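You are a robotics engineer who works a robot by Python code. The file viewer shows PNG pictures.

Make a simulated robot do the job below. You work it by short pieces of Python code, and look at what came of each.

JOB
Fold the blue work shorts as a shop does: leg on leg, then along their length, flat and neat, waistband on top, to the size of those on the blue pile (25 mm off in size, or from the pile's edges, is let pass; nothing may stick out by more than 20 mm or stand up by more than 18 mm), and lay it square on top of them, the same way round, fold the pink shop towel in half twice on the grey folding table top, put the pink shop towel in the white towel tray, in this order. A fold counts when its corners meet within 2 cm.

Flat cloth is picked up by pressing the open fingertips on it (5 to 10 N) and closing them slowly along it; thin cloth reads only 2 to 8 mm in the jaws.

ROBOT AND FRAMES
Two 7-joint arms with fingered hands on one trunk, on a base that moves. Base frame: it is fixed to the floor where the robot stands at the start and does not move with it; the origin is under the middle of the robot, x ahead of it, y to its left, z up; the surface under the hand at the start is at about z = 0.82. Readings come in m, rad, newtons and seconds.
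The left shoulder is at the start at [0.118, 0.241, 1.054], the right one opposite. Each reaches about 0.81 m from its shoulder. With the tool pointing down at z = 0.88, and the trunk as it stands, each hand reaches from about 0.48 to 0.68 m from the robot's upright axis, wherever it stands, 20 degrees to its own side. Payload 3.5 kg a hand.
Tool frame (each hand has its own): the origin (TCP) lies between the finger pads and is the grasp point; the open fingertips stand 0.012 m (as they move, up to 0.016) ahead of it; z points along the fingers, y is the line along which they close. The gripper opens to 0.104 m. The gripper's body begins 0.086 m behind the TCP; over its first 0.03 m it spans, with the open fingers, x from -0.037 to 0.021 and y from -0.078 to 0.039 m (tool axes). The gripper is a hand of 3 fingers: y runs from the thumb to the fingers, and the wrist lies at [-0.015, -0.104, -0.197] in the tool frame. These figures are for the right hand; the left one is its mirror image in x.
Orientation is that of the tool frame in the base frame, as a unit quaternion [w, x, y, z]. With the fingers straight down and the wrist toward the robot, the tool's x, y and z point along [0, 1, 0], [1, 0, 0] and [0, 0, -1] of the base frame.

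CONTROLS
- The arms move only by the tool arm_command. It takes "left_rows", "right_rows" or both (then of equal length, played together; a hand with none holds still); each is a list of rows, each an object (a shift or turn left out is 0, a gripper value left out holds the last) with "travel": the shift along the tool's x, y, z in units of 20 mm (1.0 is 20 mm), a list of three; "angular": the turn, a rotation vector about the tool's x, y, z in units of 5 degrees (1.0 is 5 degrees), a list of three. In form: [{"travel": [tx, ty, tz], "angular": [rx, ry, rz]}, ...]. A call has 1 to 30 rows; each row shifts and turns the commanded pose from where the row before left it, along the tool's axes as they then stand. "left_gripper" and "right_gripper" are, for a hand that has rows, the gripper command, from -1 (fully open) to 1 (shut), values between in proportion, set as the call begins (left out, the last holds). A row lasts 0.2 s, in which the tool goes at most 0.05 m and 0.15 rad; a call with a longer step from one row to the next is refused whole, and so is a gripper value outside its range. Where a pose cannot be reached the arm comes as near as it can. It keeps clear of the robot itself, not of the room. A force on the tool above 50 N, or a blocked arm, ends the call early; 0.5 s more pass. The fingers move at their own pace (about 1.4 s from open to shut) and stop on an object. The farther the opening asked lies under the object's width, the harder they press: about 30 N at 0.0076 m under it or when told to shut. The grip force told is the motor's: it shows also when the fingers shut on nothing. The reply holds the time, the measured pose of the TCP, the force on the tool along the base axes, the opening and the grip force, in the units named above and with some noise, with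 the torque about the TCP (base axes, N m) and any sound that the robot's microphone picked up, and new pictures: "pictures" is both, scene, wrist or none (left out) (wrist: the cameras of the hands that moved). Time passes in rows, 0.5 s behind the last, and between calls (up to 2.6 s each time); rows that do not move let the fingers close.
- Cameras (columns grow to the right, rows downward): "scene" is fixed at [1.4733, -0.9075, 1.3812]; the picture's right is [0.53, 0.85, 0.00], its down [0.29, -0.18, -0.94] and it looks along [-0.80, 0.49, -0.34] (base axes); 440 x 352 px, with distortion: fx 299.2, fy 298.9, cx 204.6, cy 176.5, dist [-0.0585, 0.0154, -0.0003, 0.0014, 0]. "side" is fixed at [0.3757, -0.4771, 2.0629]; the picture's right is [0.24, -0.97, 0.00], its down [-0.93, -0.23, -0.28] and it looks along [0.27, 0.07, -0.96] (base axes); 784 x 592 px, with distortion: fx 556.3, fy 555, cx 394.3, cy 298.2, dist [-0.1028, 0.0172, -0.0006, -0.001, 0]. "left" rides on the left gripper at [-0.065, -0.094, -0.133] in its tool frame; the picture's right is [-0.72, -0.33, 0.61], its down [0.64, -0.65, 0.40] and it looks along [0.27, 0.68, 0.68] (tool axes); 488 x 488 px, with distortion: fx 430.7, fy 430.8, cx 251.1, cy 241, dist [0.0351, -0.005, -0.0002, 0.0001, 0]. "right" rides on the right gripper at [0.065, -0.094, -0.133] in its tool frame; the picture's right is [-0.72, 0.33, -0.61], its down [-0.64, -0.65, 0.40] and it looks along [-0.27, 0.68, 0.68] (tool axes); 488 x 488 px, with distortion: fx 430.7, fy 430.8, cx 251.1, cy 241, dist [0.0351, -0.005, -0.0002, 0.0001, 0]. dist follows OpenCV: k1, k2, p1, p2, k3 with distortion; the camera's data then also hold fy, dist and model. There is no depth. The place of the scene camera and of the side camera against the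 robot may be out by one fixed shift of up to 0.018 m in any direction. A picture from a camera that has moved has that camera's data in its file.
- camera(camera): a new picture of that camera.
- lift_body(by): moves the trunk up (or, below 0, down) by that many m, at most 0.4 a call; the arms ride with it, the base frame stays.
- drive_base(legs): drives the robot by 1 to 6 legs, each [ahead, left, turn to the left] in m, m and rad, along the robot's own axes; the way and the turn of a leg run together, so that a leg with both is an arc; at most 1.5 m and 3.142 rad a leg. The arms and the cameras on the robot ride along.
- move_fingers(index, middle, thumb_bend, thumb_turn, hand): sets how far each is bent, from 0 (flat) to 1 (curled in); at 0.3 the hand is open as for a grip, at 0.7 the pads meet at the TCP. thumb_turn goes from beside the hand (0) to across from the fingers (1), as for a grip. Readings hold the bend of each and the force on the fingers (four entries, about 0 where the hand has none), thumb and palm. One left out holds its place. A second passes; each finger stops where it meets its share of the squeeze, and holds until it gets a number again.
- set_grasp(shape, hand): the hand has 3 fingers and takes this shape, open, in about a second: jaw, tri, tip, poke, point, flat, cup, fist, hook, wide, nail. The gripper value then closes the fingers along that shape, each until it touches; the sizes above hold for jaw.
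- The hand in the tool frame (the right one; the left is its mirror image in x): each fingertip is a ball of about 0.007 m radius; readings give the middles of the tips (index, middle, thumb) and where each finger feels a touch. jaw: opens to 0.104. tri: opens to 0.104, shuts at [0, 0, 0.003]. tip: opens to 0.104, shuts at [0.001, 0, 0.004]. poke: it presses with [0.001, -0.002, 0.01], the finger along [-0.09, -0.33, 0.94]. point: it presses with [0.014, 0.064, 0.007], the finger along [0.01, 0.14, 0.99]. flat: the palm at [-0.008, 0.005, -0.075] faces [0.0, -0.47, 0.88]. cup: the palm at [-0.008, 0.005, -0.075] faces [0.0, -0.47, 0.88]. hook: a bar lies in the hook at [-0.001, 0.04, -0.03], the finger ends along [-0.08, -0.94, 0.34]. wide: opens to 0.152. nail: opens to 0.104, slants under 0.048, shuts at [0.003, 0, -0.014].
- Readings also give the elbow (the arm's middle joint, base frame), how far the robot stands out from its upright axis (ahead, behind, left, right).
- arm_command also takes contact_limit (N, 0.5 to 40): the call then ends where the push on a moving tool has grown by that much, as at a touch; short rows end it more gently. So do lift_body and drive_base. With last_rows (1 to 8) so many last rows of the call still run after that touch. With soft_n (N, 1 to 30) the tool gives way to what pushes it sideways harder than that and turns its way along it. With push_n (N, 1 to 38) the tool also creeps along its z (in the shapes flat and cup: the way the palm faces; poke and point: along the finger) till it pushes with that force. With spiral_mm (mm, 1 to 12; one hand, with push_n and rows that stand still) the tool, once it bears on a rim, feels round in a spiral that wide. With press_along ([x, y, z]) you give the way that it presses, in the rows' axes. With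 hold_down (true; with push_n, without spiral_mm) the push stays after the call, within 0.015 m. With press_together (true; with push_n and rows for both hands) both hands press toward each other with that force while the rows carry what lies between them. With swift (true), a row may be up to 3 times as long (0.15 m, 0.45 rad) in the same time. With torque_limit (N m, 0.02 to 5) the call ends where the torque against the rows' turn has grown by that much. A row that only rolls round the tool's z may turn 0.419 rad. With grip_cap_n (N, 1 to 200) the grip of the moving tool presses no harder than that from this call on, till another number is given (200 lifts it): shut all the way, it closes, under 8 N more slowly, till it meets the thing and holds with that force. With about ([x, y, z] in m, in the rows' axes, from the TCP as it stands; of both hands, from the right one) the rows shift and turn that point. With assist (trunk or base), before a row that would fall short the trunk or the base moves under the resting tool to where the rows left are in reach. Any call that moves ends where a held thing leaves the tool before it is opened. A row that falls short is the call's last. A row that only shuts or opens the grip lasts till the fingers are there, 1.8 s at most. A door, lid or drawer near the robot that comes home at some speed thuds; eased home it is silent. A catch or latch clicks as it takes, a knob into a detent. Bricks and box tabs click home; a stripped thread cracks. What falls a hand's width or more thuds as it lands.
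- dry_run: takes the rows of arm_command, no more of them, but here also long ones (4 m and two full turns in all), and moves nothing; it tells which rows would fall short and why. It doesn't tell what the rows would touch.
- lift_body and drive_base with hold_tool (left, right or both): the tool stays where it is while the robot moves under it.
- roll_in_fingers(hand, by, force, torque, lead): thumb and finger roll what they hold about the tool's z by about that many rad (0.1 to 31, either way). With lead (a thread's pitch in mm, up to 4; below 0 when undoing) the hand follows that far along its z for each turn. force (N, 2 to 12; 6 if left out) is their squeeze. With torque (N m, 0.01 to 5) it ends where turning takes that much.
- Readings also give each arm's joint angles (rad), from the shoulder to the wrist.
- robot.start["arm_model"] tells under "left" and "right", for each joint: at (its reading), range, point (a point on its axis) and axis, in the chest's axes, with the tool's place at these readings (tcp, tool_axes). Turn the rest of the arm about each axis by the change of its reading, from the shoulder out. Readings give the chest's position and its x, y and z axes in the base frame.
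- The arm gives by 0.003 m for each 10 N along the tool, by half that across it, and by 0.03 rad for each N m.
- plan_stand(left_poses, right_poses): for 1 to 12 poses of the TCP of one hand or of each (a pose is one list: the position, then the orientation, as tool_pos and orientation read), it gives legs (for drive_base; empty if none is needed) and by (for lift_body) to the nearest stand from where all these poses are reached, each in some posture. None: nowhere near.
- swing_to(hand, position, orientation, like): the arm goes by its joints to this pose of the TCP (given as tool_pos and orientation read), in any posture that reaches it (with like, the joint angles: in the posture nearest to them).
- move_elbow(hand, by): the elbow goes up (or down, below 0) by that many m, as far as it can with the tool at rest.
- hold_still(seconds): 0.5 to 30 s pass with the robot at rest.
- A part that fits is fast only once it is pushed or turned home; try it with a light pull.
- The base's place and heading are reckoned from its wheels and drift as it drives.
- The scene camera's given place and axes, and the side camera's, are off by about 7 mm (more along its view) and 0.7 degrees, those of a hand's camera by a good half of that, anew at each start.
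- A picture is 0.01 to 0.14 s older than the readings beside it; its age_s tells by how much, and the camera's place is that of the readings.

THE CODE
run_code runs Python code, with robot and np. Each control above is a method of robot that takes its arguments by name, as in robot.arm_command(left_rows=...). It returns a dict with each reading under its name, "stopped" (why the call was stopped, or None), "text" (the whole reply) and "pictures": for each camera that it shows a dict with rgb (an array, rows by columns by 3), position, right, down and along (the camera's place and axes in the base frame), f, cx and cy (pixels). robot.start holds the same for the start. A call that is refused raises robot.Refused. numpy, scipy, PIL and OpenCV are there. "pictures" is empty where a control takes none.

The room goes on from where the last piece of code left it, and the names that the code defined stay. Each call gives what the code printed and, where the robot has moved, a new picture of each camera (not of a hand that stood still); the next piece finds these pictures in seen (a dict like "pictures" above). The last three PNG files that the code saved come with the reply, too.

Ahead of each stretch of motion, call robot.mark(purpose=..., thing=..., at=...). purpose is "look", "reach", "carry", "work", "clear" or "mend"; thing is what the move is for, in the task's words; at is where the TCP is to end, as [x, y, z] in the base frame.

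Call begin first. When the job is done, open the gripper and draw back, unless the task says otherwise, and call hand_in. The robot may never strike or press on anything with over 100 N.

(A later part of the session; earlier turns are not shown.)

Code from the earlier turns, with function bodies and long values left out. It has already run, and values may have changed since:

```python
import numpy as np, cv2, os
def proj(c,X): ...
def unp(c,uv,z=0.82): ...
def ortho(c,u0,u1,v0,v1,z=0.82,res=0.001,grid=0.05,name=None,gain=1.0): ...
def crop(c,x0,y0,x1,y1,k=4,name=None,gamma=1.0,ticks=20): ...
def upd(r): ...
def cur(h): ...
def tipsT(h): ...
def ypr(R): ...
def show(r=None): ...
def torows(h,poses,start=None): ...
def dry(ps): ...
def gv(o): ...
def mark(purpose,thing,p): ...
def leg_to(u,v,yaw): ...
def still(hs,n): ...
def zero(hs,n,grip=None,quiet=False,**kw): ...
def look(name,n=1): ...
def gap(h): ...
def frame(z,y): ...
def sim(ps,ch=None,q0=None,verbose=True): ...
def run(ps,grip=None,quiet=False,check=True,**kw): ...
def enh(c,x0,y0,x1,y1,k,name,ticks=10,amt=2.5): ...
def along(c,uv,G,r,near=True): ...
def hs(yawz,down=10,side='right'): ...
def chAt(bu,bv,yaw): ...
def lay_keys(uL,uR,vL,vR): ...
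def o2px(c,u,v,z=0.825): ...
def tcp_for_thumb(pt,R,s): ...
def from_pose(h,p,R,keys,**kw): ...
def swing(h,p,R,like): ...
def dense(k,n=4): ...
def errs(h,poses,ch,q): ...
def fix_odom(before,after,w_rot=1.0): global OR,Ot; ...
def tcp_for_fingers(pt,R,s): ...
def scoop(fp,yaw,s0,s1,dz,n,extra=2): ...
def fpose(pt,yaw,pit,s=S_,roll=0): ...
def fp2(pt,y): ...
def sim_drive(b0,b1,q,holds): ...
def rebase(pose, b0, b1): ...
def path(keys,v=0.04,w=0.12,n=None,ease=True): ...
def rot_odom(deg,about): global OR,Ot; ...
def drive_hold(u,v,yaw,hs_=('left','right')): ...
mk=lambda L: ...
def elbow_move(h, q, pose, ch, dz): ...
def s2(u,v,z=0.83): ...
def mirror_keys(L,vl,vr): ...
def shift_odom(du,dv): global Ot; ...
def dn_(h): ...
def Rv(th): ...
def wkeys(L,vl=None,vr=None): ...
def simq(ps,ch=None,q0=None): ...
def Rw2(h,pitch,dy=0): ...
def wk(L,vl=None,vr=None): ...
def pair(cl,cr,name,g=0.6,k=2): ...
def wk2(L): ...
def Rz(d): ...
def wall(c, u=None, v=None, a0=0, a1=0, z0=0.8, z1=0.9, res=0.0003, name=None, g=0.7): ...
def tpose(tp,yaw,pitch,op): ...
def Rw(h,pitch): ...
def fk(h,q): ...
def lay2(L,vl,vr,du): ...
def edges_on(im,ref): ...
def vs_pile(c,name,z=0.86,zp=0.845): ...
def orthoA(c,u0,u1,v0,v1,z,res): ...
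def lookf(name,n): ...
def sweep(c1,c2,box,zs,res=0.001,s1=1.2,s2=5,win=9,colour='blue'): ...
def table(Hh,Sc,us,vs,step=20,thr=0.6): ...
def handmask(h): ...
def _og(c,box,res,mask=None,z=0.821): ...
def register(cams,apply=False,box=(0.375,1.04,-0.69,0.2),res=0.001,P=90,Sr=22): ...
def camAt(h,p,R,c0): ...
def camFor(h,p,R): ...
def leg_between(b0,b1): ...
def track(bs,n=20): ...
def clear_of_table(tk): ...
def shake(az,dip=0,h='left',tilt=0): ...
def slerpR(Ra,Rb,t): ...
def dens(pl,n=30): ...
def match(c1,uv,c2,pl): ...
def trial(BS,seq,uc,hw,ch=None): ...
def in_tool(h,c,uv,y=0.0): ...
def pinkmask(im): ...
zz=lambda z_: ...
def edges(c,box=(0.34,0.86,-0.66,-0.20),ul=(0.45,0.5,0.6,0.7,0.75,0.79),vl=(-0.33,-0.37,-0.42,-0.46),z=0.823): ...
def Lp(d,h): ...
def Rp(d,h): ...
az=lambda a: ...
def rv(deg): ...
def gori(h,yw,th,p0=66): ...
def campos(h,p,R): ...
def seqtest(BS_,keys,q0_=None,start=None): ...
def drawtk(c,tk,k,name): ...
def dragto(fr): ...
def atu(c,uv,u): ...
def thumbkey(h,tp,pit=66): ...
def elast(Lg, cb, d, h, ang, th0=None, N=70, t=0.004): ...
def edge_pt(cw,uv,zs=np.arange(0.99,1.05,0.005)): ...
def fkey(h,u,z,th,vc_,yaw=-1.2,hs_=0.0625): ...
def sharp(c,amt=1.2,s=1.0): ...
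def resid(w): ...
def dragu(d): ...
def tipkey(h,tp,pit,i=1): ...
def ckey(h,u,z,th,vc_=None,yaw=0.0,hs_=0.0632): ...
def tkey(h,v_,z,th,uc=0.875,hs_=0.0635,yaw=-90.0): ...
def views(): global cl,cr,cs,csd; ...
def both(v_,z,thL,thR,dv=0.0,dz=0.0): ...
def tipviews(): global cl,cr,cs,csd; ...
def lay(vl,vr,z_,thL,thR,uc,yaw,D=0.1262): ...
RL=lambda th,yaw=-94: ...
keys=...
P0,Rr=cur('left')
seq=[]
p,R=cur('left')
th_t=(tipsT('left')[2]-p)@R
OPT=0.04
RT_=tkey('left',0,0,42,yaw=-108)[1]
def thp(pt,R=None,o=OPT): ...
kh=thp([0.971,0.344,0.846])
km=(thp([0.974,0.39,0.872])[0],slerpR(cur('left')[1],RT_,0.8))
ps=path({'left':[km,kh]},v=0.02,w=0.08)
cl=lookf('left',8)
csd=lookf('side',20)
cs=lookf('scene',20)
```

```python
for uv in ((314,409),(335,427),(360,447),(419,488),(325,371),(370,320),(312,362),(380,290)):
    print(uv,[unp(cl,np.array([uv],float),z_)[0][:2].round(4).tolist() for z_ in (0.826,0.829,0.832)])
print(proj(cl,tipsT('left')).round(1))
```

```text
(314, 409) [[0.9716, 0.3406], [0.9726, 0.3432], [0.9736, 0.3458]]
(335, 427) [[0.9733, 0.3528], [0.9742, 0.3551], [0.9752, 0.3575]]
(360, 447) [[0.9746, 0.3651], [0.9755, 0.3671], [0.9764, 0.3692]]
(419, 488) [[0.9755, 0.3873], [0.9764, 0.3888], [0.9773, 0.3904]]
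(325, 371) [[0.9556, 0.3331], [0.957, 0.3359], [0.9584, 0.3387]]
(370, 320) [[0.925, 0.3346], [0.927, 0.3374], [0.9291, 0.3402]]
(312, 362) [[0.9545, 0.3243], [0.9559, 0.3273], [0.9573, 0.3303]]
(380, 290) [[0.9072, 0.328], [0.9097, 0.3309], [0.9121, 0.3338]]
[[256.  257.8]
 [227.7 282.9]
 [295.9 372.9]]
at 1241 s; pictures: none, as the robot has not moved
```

```python
p,R=cur('left'); t_=tipsT('left')[2]
tgt=p+np.array([0.9716,0.345,0.8385])-t_
ps=path({'left':[(tgt,R)]},v=0.004,w=0.05); print(len(ps['left']))
run(ps,contact_limit=3,quiet=True)
zero(['left'],3,push_n=3,press_along=dn_('left'),hold_down=True)
print(tipsT('left').round(4))
cl=lookf('left',8)
crop(cl,230,290,440,488,k=6,name='a.png',gamma=0.9,ticks=20)
```

```text
4
left [0.9608 0.3233 0.846 ] [-120.3   21.7  -17.6] F [0.1 0.6 1.8] open 0.0409 grip 0.0 ff [0.1, 0.0, 0.1, 0.0, 0.1, 0.0] elb [1.29 0.64 1.  ]
right [0.8251 0.5025 0.8545] [-81.1  28.2  16.2] F [-0.5 -0.3 -0.4] open 0.0 grip 30.0 ff [0.0, 0.0, 0.0, 0.0, 0.1, 0.0] elb [0.46 0.68 0.9 ]
t 1243.3 base [  0.871   0.995 -89.741] chest [0.8686 0.8928 1.0568]
[[0.9417 0.3042 0.8542]
 [0.9556 0.2944 0.8494]
 [0.9722 0.3457 0.8328]]
at 1243 s; pictures: scene, left, side, a.png
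```

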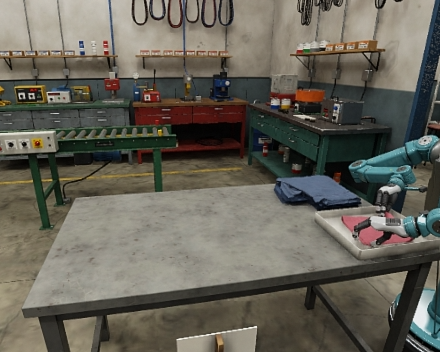

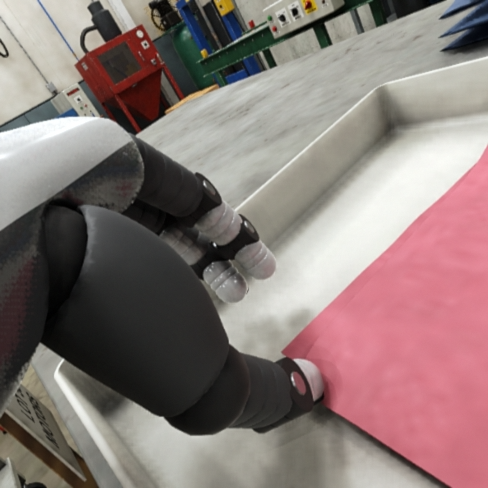

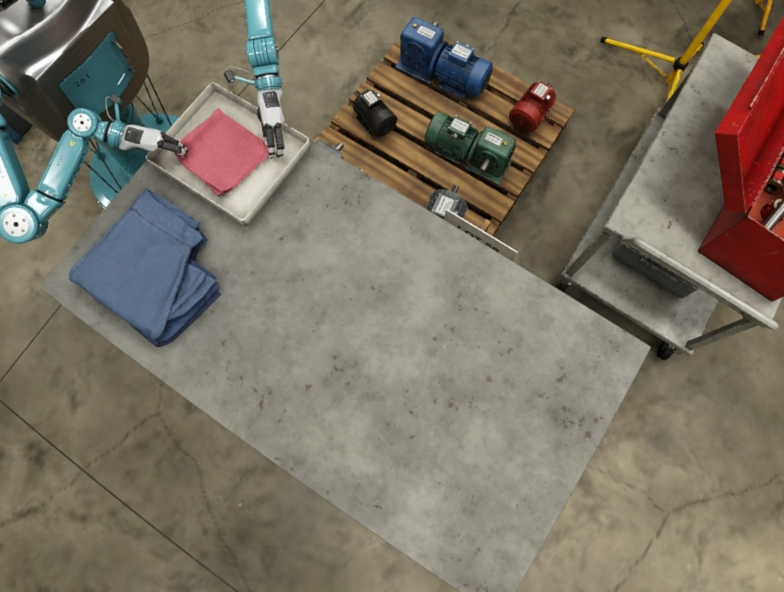

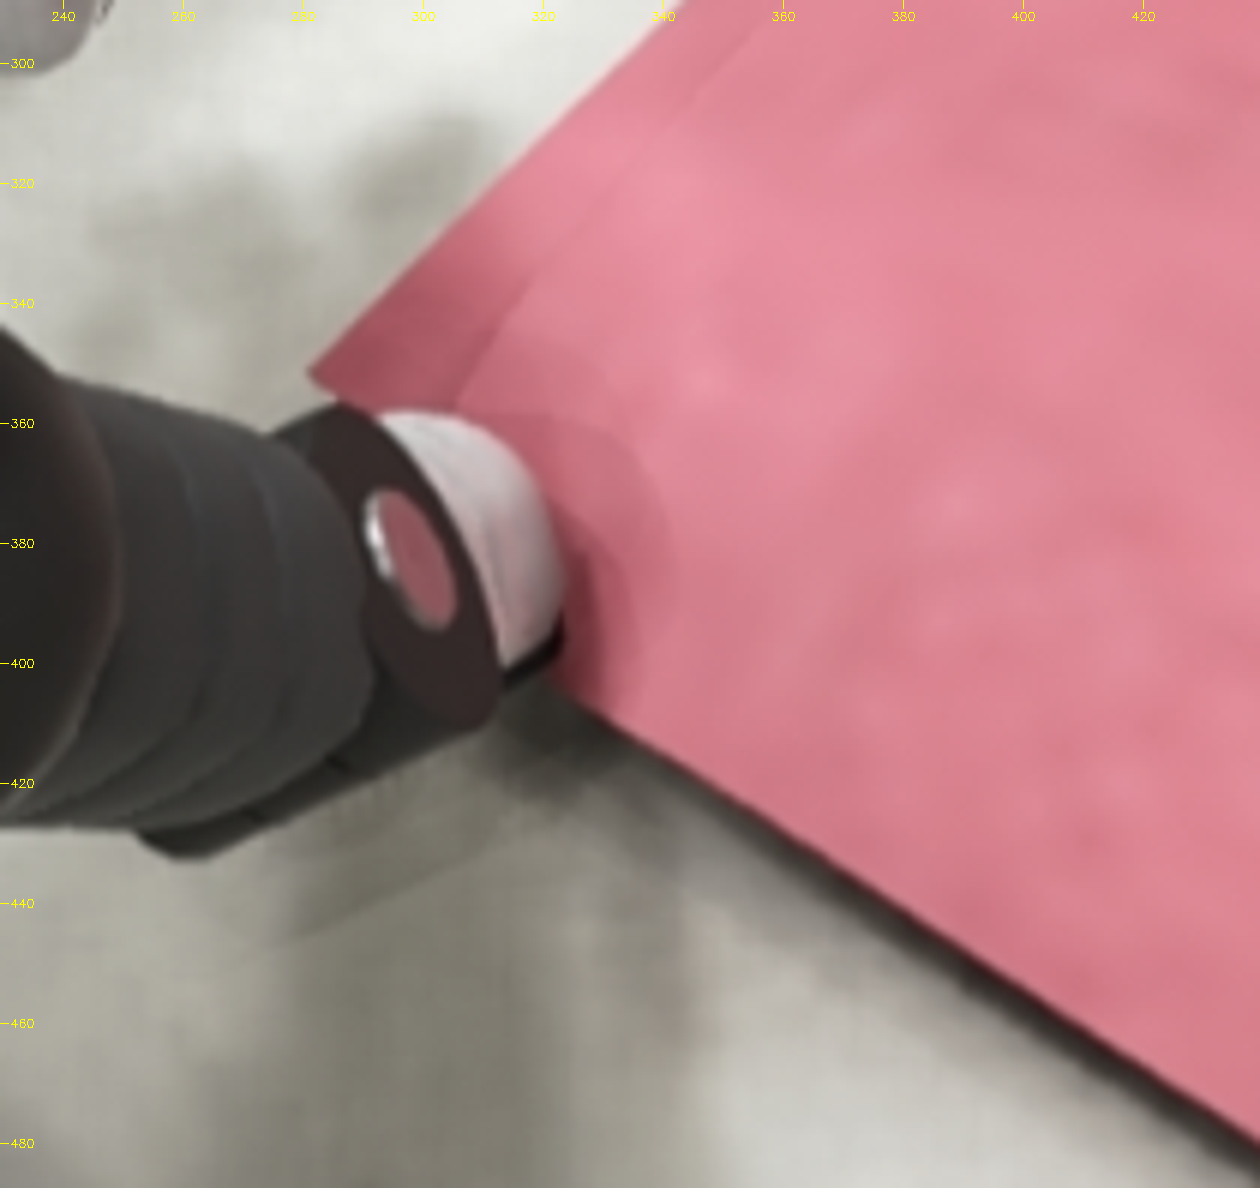

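```python
print('B before',unp(cl,np.array([(280.5,351.5)]),0.827)[0].round(4),'Aedge',unp(cl,np.array([(318,337)]),0.830)[0].round(4),'Aside',unp(cl,np.array([(360,427)]),0.829)[0].round(4))
def slide(h,d,n,push):
    R=cur(h)[1]; dt=R.T@np.array(d,float)/n/0.02
    rows=[{'travel':[float(a) for a in dt],'angular':[0,0,0]}]*n
    r=upd(robot.arm_command(**{h+'_rows':rows},push_n=push,press_along=dn_(h),hold_down=True)); show(r); return r
slide('left',[-0.002,-0.006,0],3,3)
print(tipsT('left').round(4))
cl=lookf('left',8); csd=lookf('side',20)
crop(cl,230,290,440,488,k=6,name='a.png',gamma=0.9,ticks=20)
ortho(sharp(csd,1.0,1.0),0.76,1.04,0.26,0.56,z=0.832,res=0.0003,grid=0.02,name='b.png');
```

```text
B before [0.964  0.3212 0.827 ] Aedge [0.9531 0.3354 0.83  ] Aside [0.9759 0.3721 0.829 ]
left [0.9576 0.3181 0.847 ] [-120.3   21.5  -17.6] F [-0.1 -0.4  3. ] open 0.0388 grip 0.0 ff [0.1, 0.0, 0.0, 0.0, 0.0, 0.0] elb [1.29 0.64 1.  ]
right [0.8251 0.5026 0.8545] [-81.1  28.2  16.2] F [0.4 0.6 0.3] open 0.0 grip 30.1 ff [0.1, 0.0, 0.0, 0.1, 0.1, 0.0] elb [0.46 0.68 0.9 ]
t 1244.3 base [  0.871   0.995 -89.741] chest [0.8686 0.8928 1.0568]
[[0.9385 0.2991 0.8552]
 [0.9524 0.2892 0.8503]
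 [0.9686 0.3399 0.834 ]]
at 1244 s; pictures: scene, left, side, a.png, b.png
```

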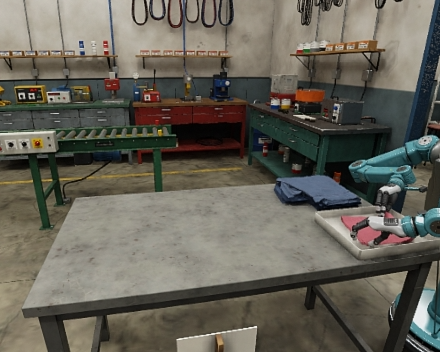

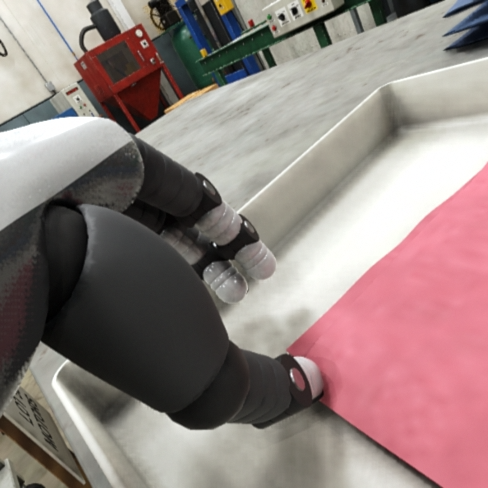

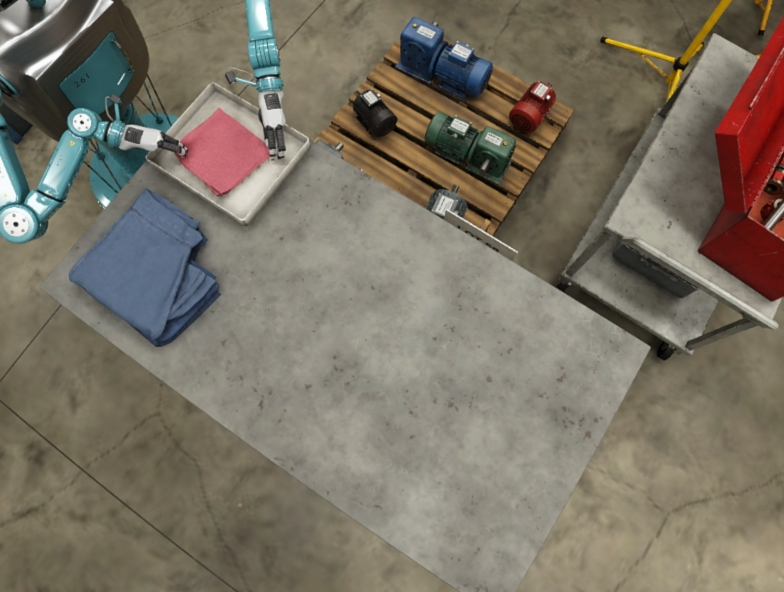

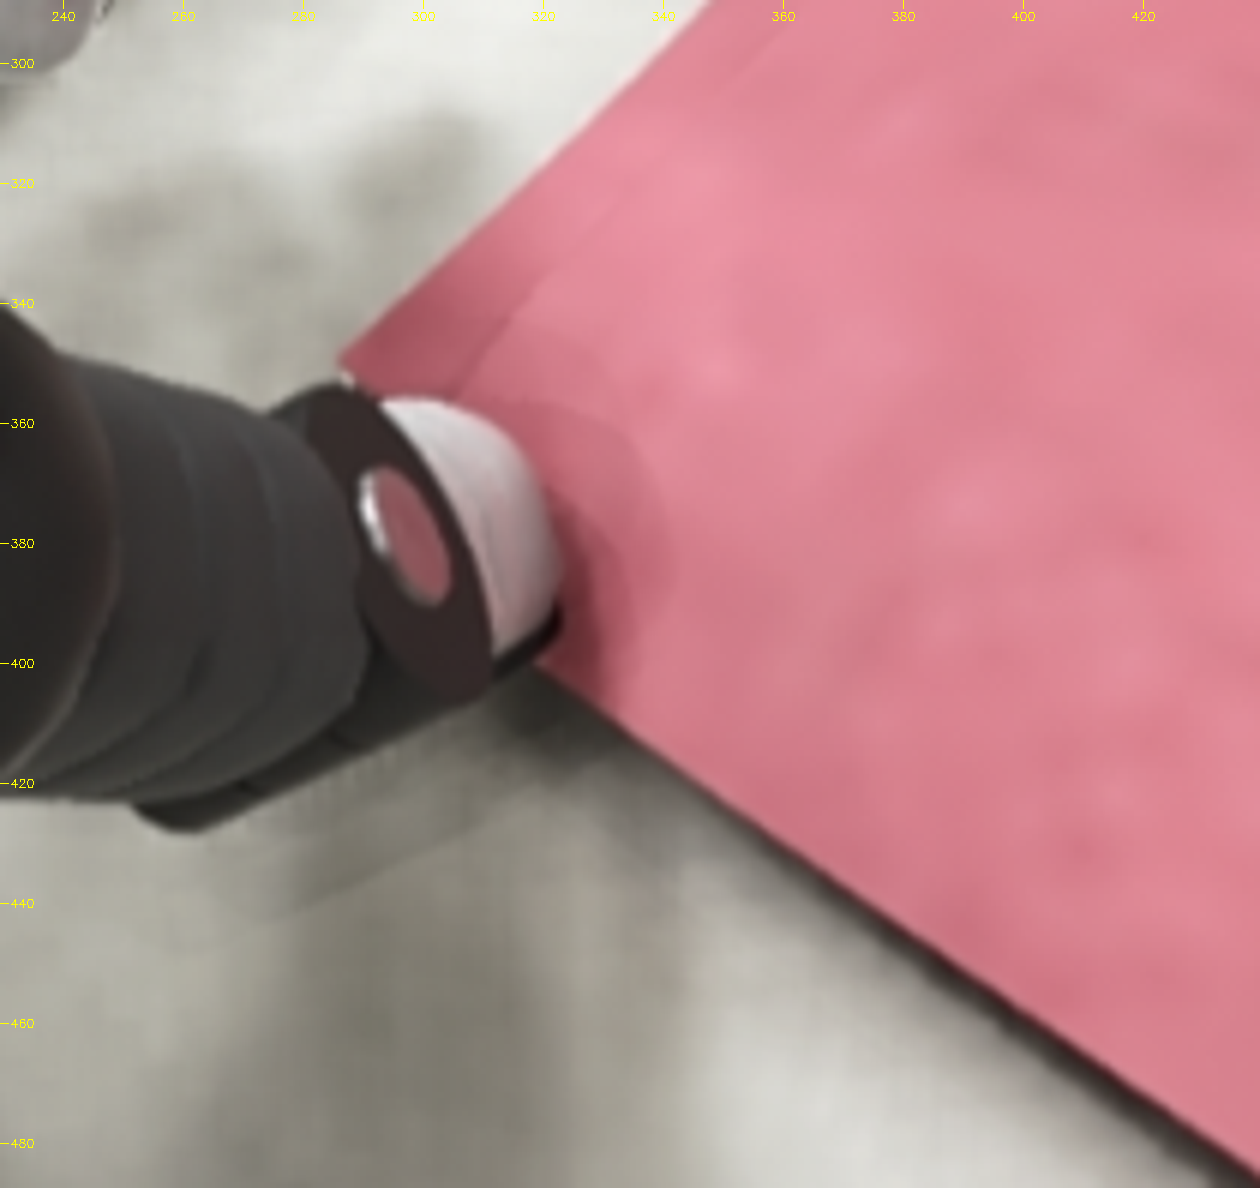

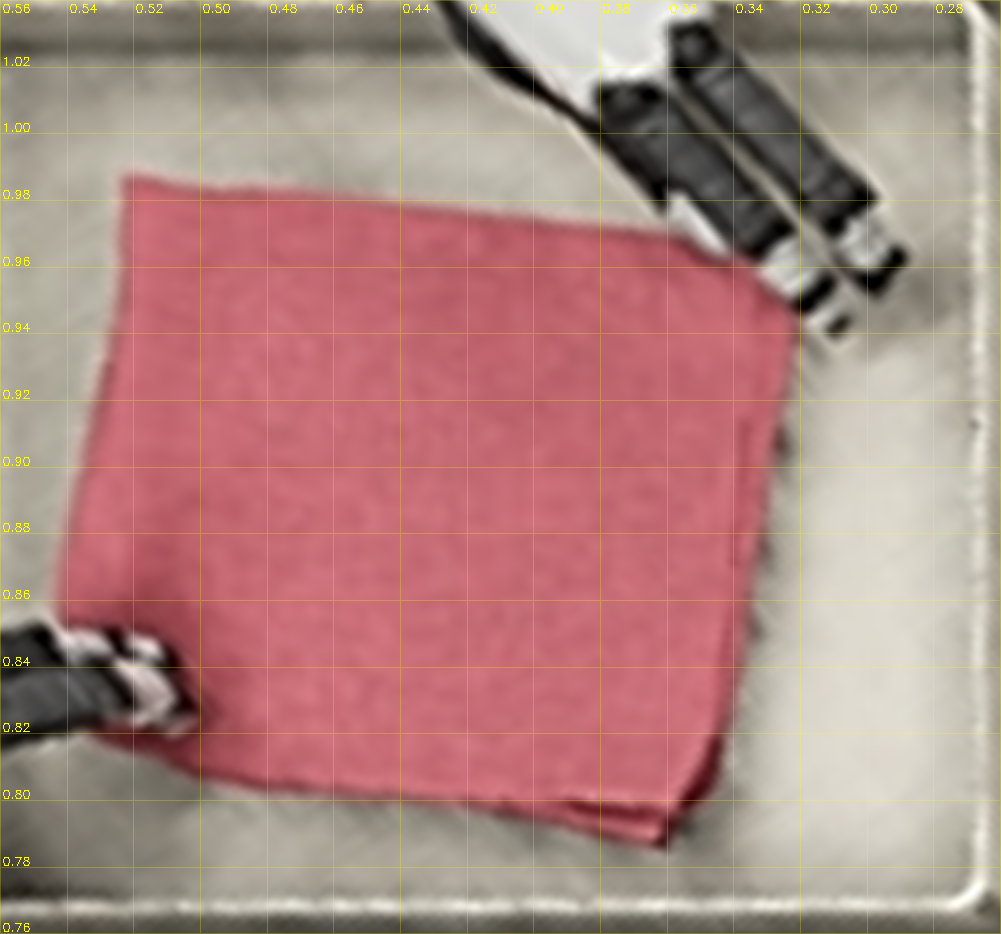

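```python
print('B',unp(cl,np.array([(285.5,349.5)]),0.827)[0].round(4),'Aedge',unp(cl,np.array([(318,339)]),0.830)[0].round(4),'Aside',unp(cl,np.array([(360,430)]),0.829)[0].round(4))
print('Bfar',[unp(cl,np.array([uv]),0.828)[0].round(4) for uv in ((347,290),(400,243))])
cl=lookf('left',15)
crop(sharp(cl,1.0,1.5),260,150,488,400,k=7,name='a.png',gamma=1.6,ticks=20)
cr=lookf('right',6)
crop(cr,0,90,300,300,k=6,name='b.png',gamma=1.0,ticks=20)
cs=lookf('scene',40)
crop(sharp(cs,1.0,1.0),330,205,425,255,k=18,name='c.png',gamma=0.8,ticks=10)
```

```text
B [0.9596 0.3173 0.827 ] Aedge [0.9513 0.3307 0.83  ] Aside [0.9741 0.3672 0.829 ]
Bfar [array([0.9227, 0.3229, 0.828 ]), array([0.8891, 0.3288, 0.828 ])]
at 1244 s; pictures: a.png, b.png, c.png
```

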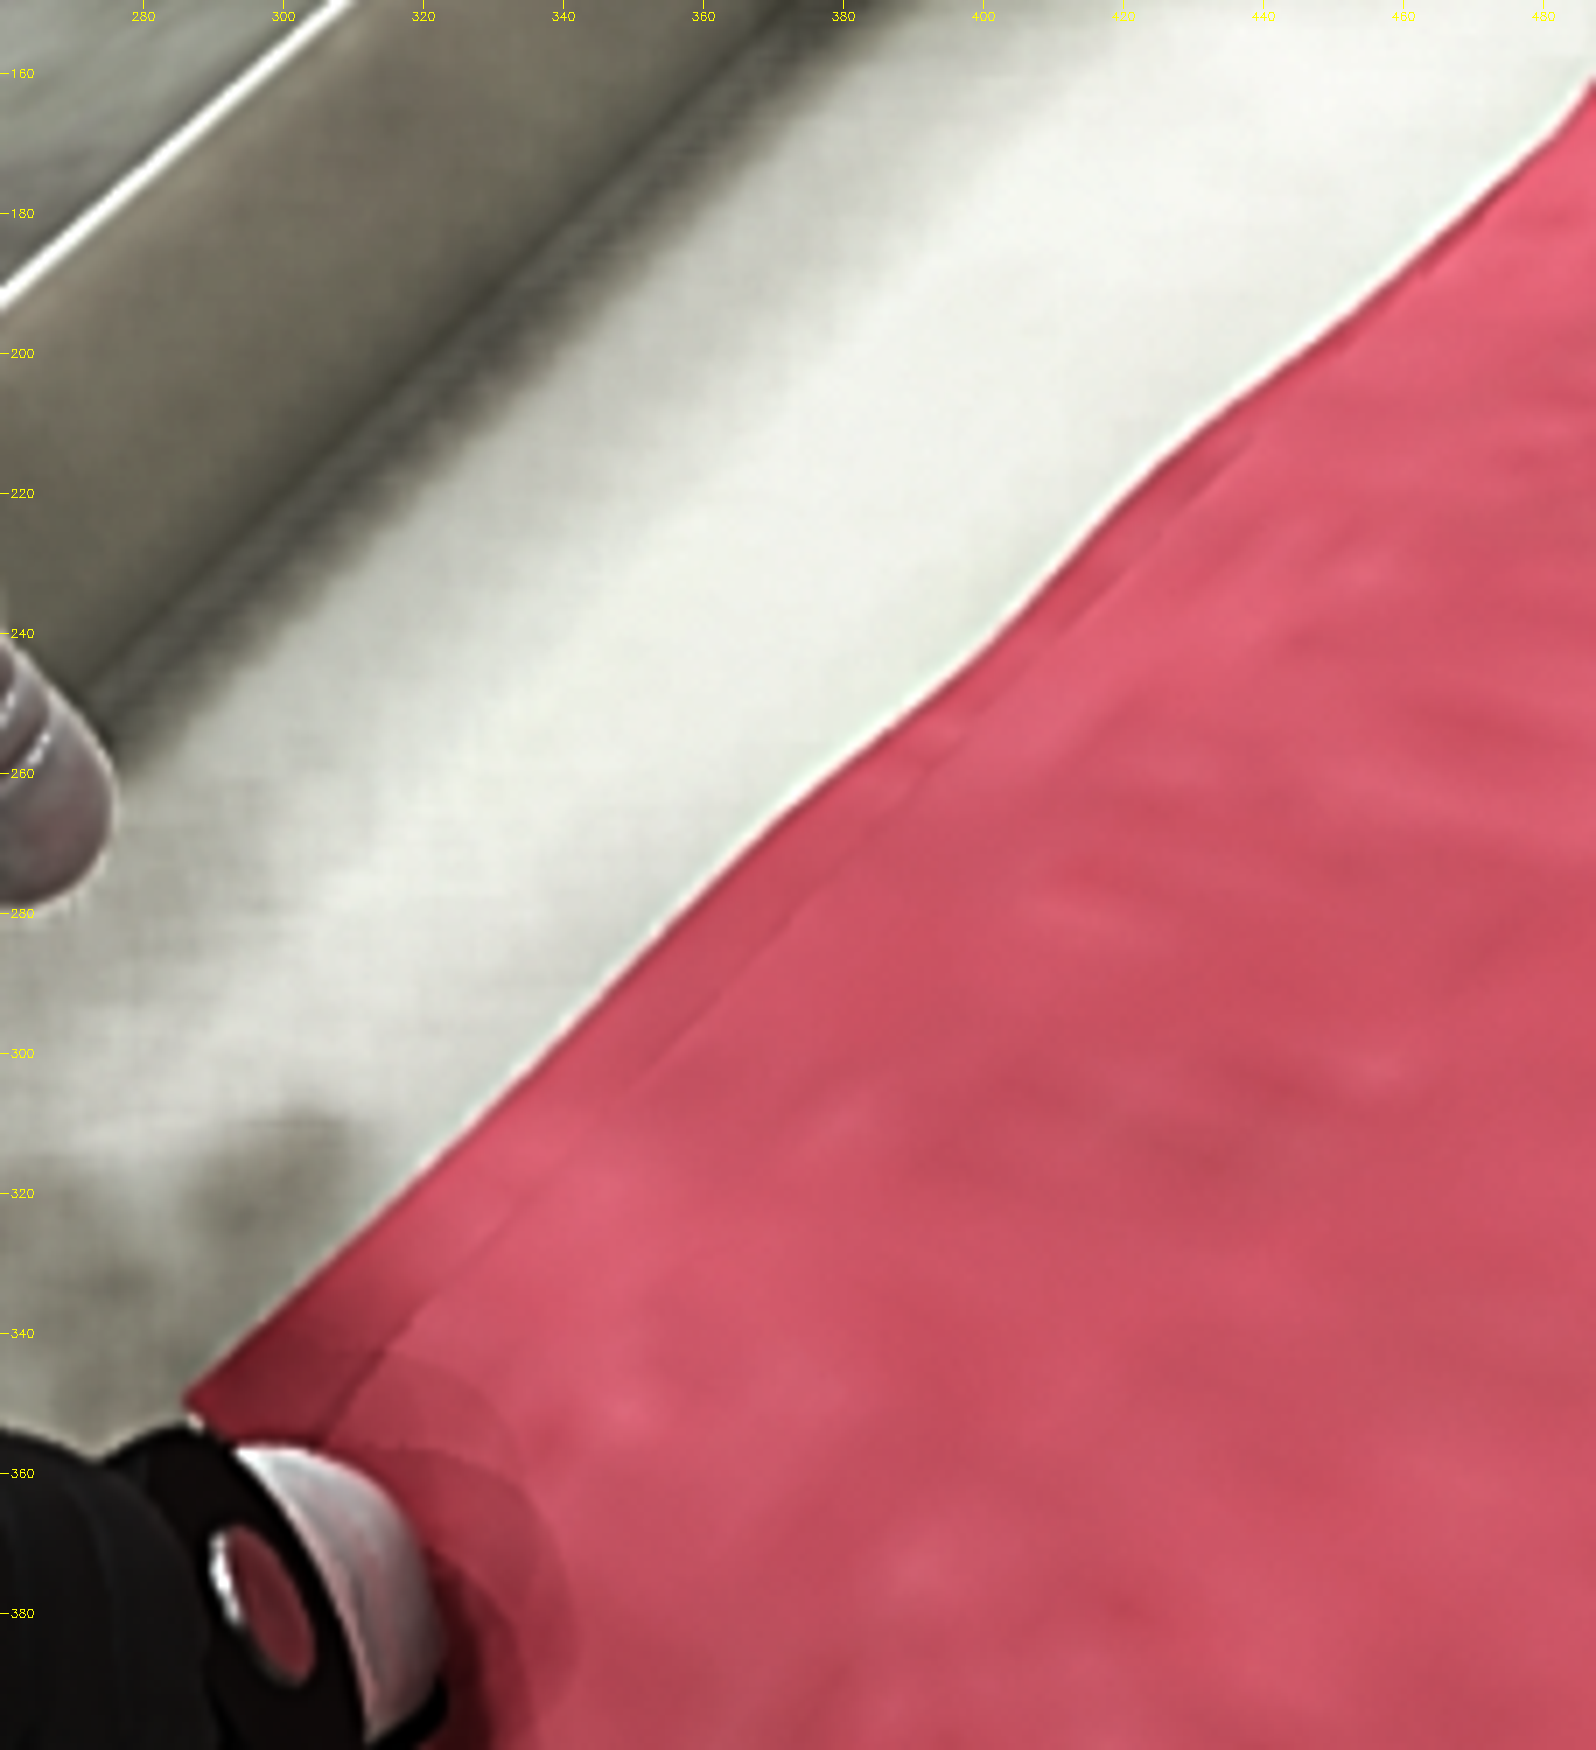

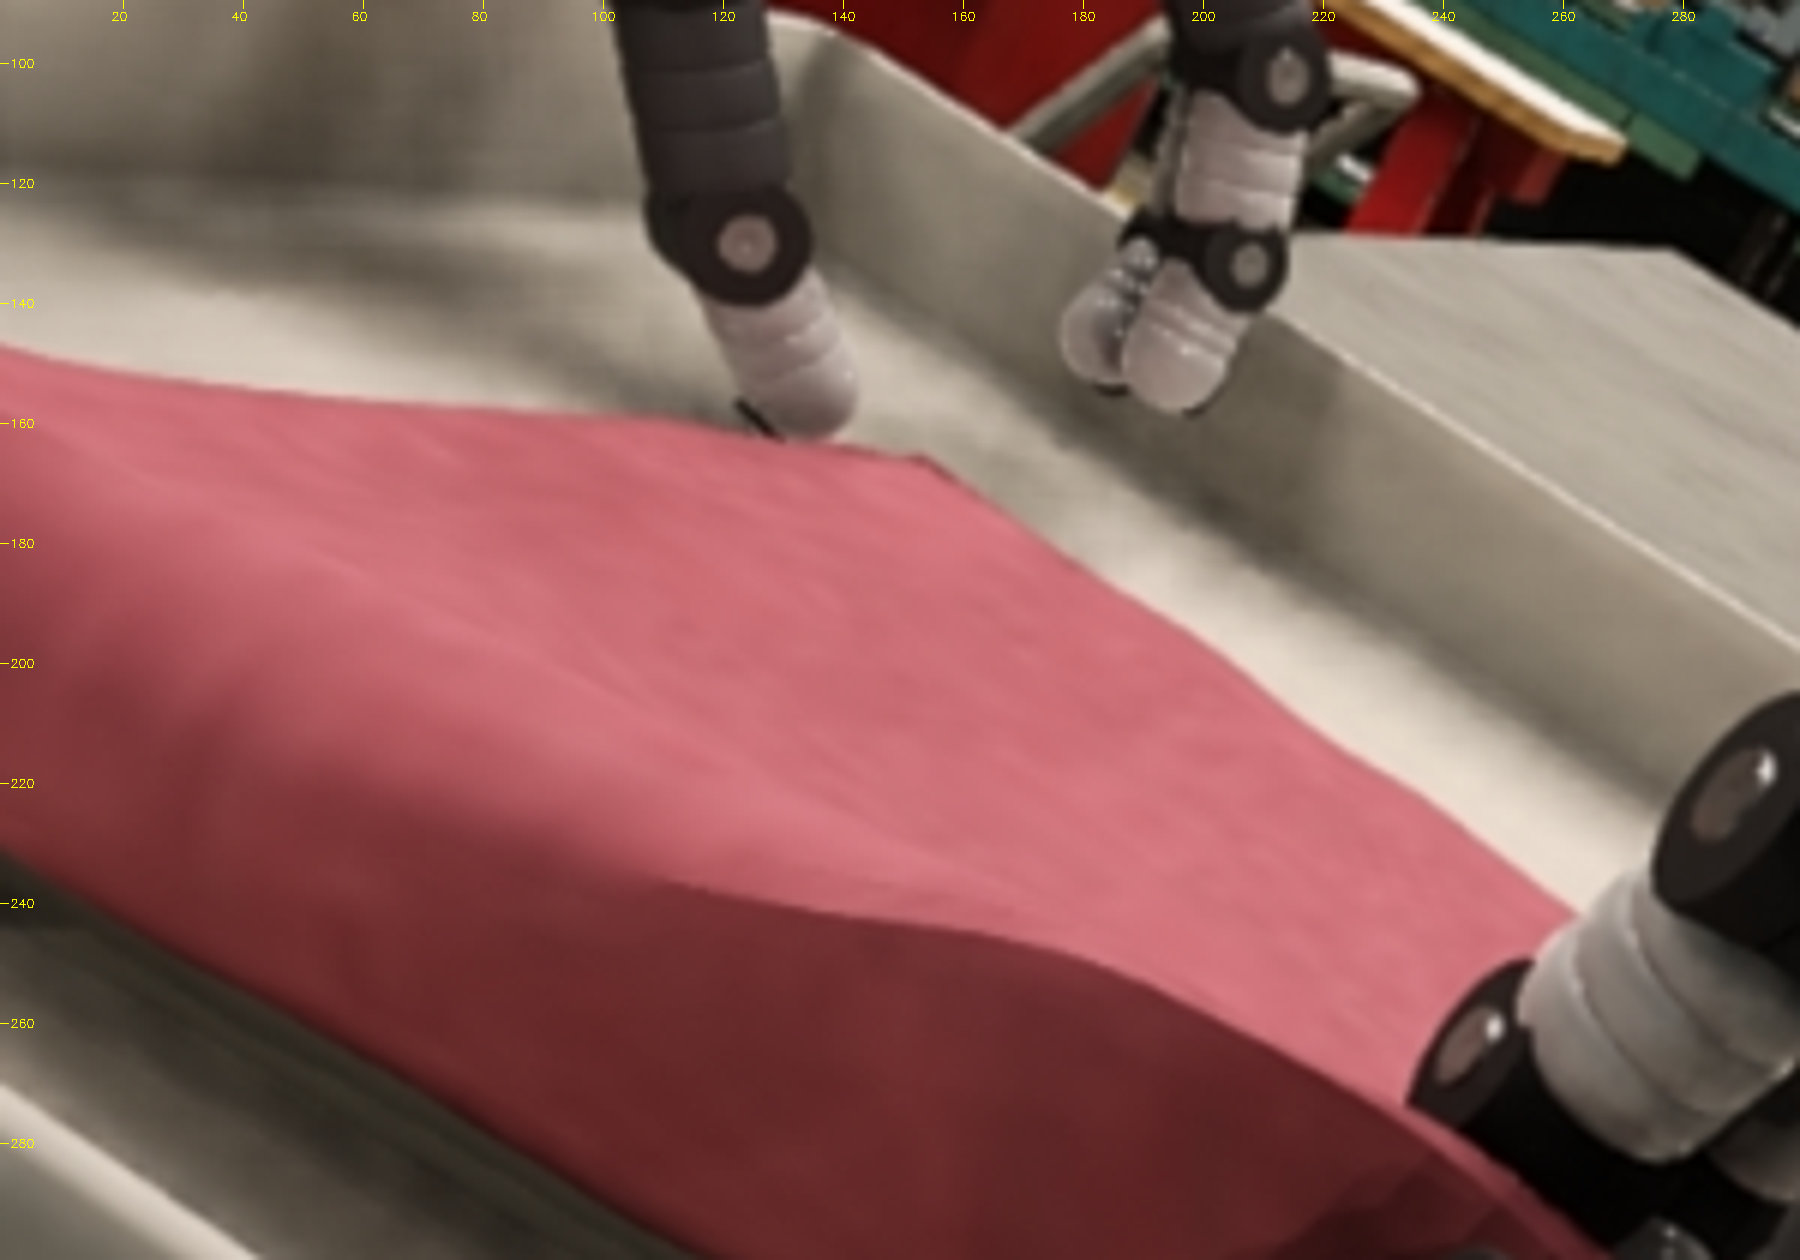

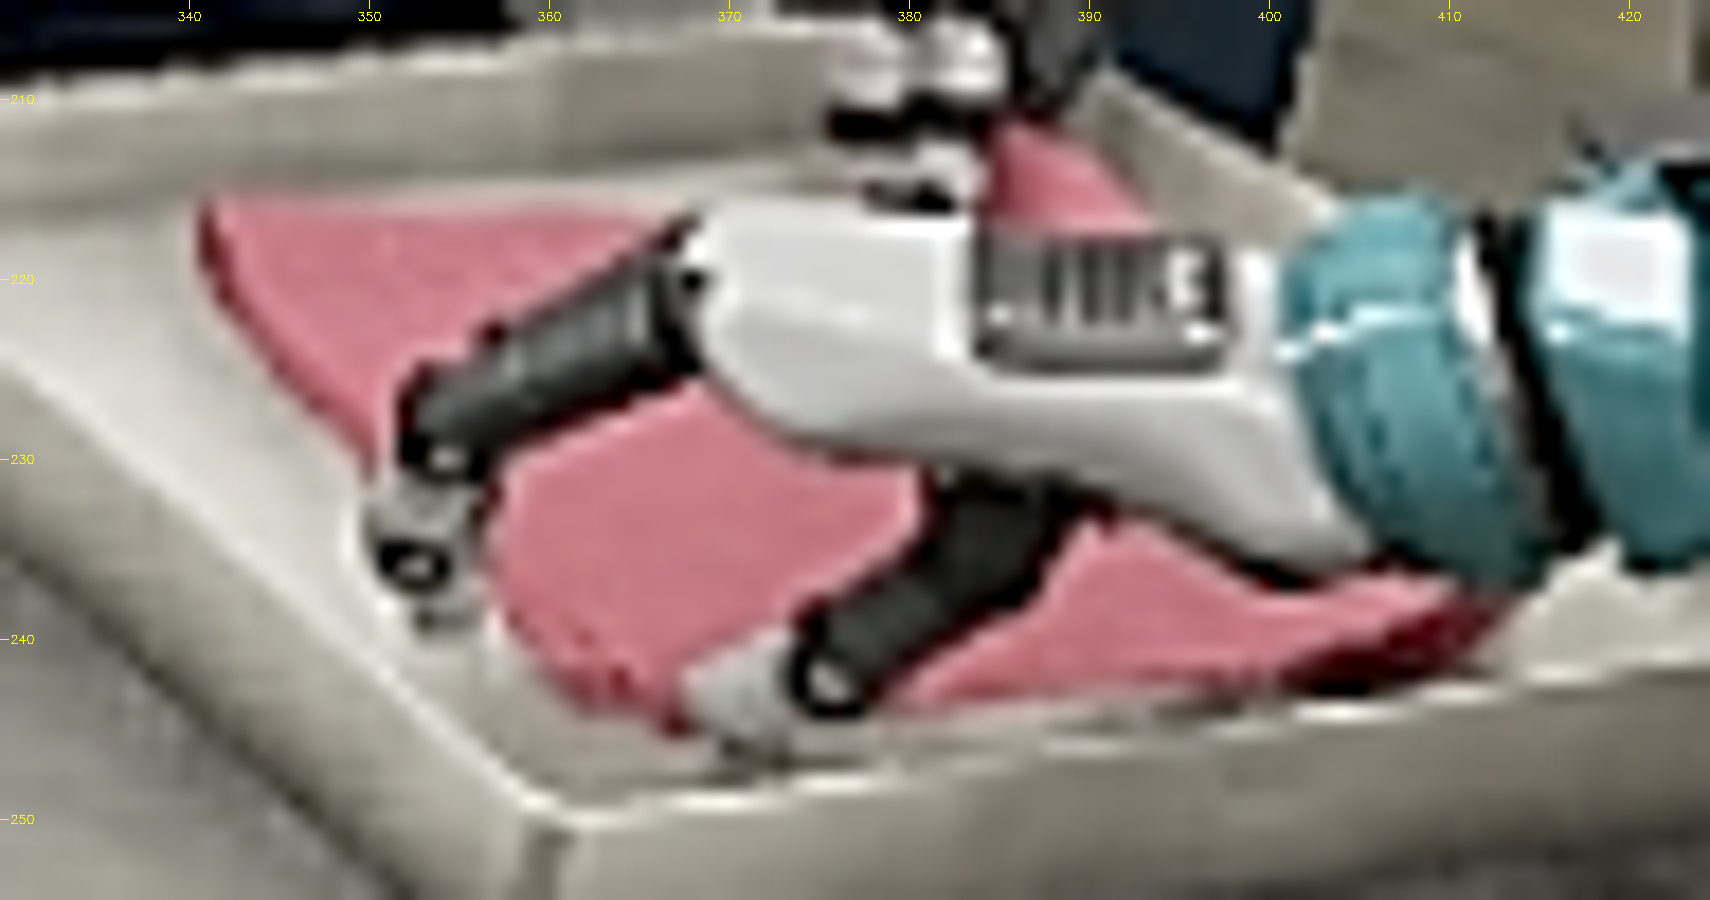

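```python
slide('left',[0.004,-0.0045,0],3,3)
print(tipsT('left').round(4))
cl=lookf('left',10); csd=lookf('side',20)
crop(sharp(cl,0.8,1.5),250,260,420,440,k=7,name='a.png',gamma=1.3,ticks=10)
ortho(sharp(csd,1.0,1.0),0.76,1.04,0.26,0.56,z=0.832,res=0.0003,grid=0.02,name='b.png');
```

```text
left [0.9613 0.313  0.8461] [-120.3   21.6  -17.7] F [-0.6  1.   2.4] open 0.042 grip 0.0 ff [0.0, 0.0, 0.0, 0.0, 0.2, 0.0] elb [1.29 0.63 1.  ]
right [0.8251 0.5026 0.8546] [-81.1  28.2  16.2] F [-0.4  0.6  0.3] open 0.0 grip 30.1 ff [0.0, 0.1, 0.1, 0.0, 0.1, 0.0] elb [0.46 0.68 0.9 ]
t 1245.3 base [  0.871   0.995 -89.741] chest [0.8686 0.8928 1.0568]
[[0.9421 0.2939 0.8543]
 [0.956  0.2841 0.8494]
 [0.9732 0.3349 0.8344]]
at 1246 s; pictures: scene, left, side, a.png, b.png
```

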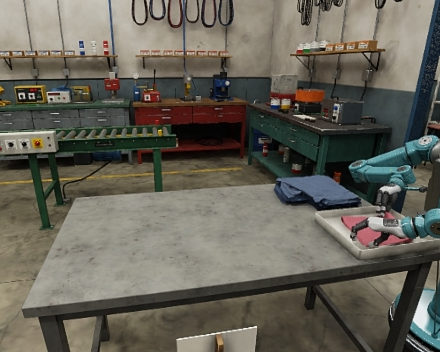

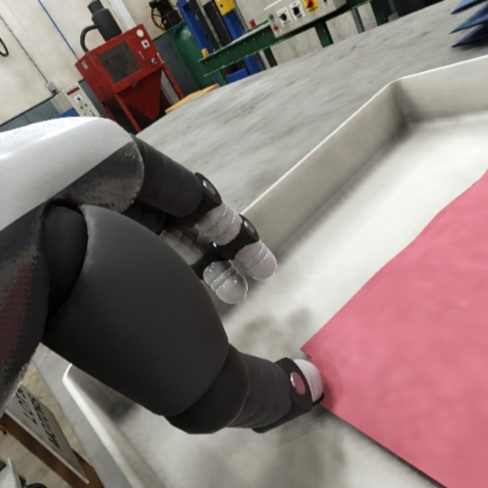

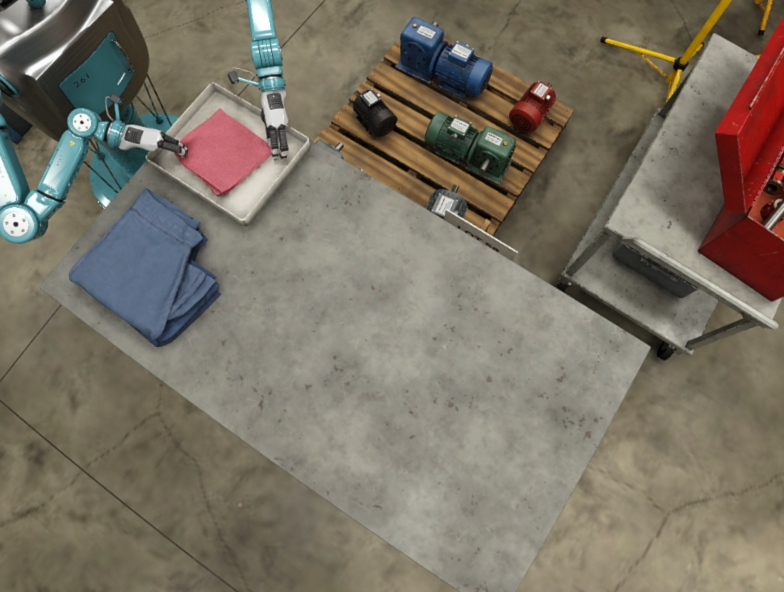

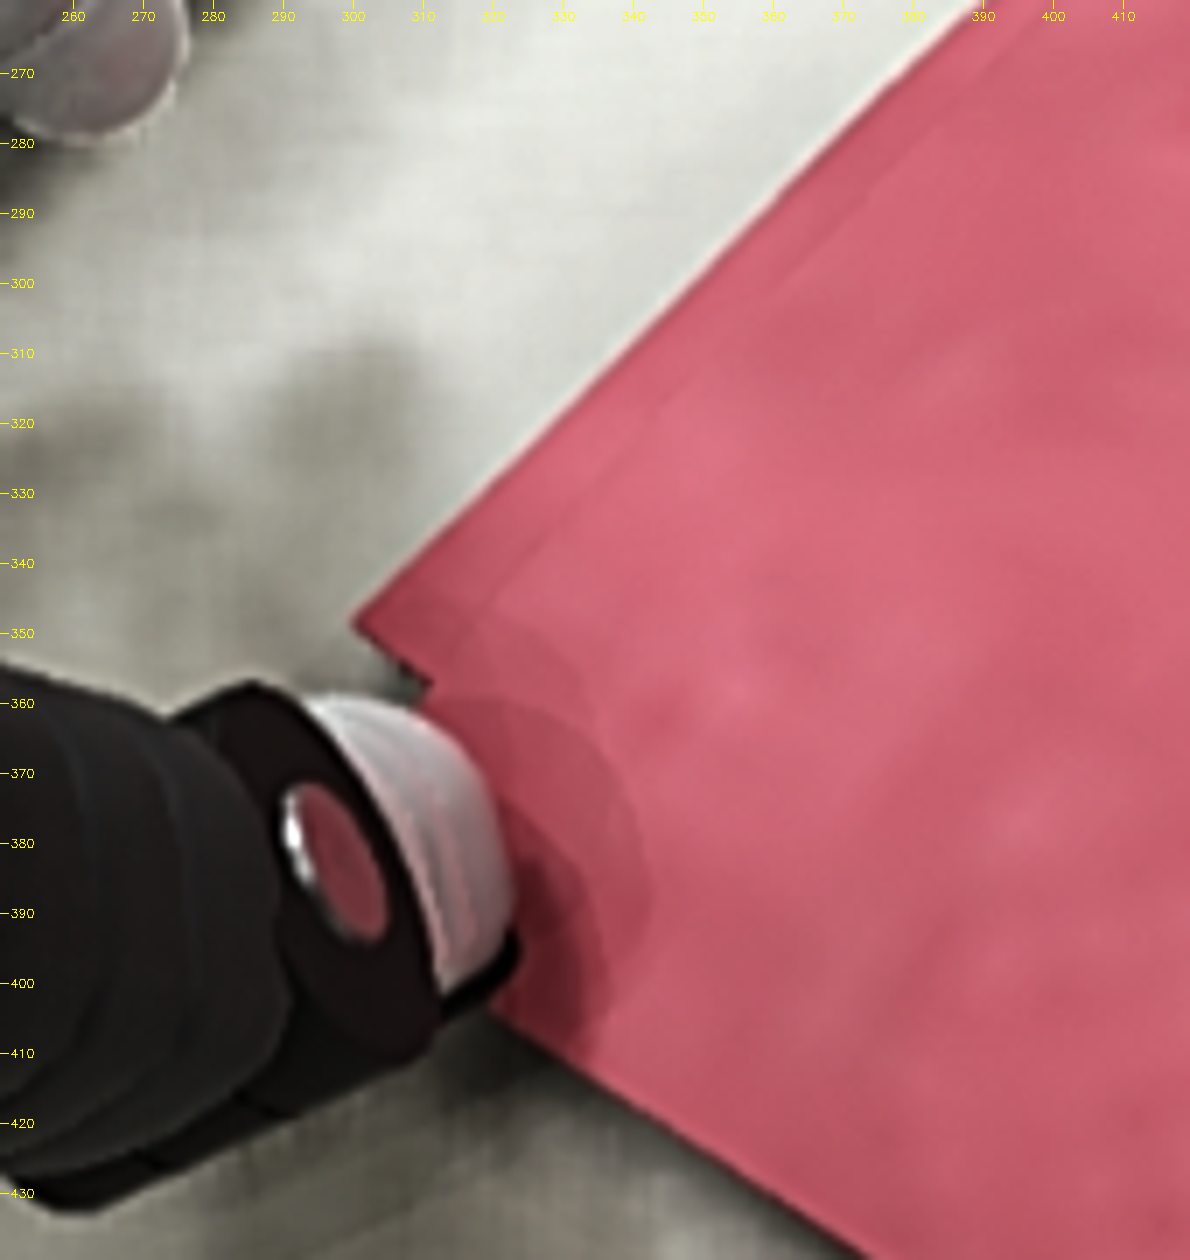

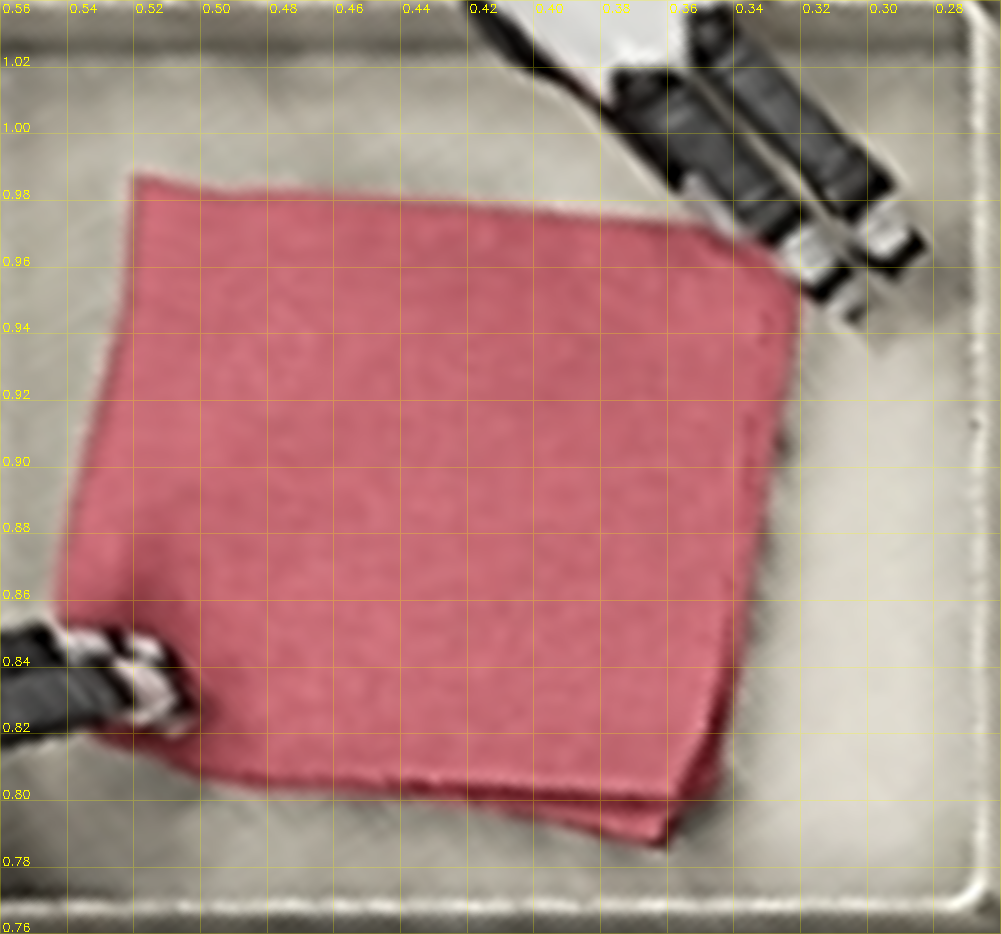

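```python
print('B',unp(cl,np.array([(299.6,348.5)]),0.827)[0].round(4))
for uv in ((311.5,357),(309,360.5),(330,331),(360,300)): print('Afar',uv,[unp(cl,np.array([uv]),z_)[0].round(4).tolist() for z_ in (0.828,0.831)])
for uv in ((319,404),(345,421),(373,439)): print('Aside',uv,[unp(cl,np.array([uv]),z_)[0].round(4).tolist() for z_ in (0.827,0.830)])
csd=lookf('side',40)
ortho(sharp(csd,1.0,1.0),0.77,0.87,0.32,0.44,z=0.835,res=0.00012,grid=0.01,name='a.png');
cs=lookf('scene',40)
crop(sharp(cs,1.0,1.0),330,205,425,255,k=18,name='c.png',gamma=0.8,ticks=10)
cr=lookf('right',6)
crop(cr,0,90,300,400,k=4,name='b.png',gamma=0.8,ticks=20)
```

```text
B [0.9607 0.3205 0.827 ]
Afar (311.5, 357) [[0.9625, 0.3294, 0.828], [0.9639, 0.3324, 0.831]]
Afar (309, 360.5) [[0.9642, 0.3295, 0.828], [0.9656, 0.3326, 0.831]]
Afar (330, 331) [[0.9491, 0.3281, 0.828], [0.9509, 0.3312, 0.831]]
Afar (360, 300) [[0.9306, 0.3298, 0.828], [0.9329, 0.3328, 0.831]]
Aside (319, 404) [[0.9765, 0.3447, 0.827], [0.9776, 0.3473, 0.83]]
Aside (345, 421) [[0.9772, 0.3567, 0.827], [0.9782, 0.359, 0.83]]
Aside (373, 439) [[0.9777, 0.3677, 0.827], [0.9787, 0.3697, 0.83]]
at 1246 s; pictures: a.png, c.png, b.png
```

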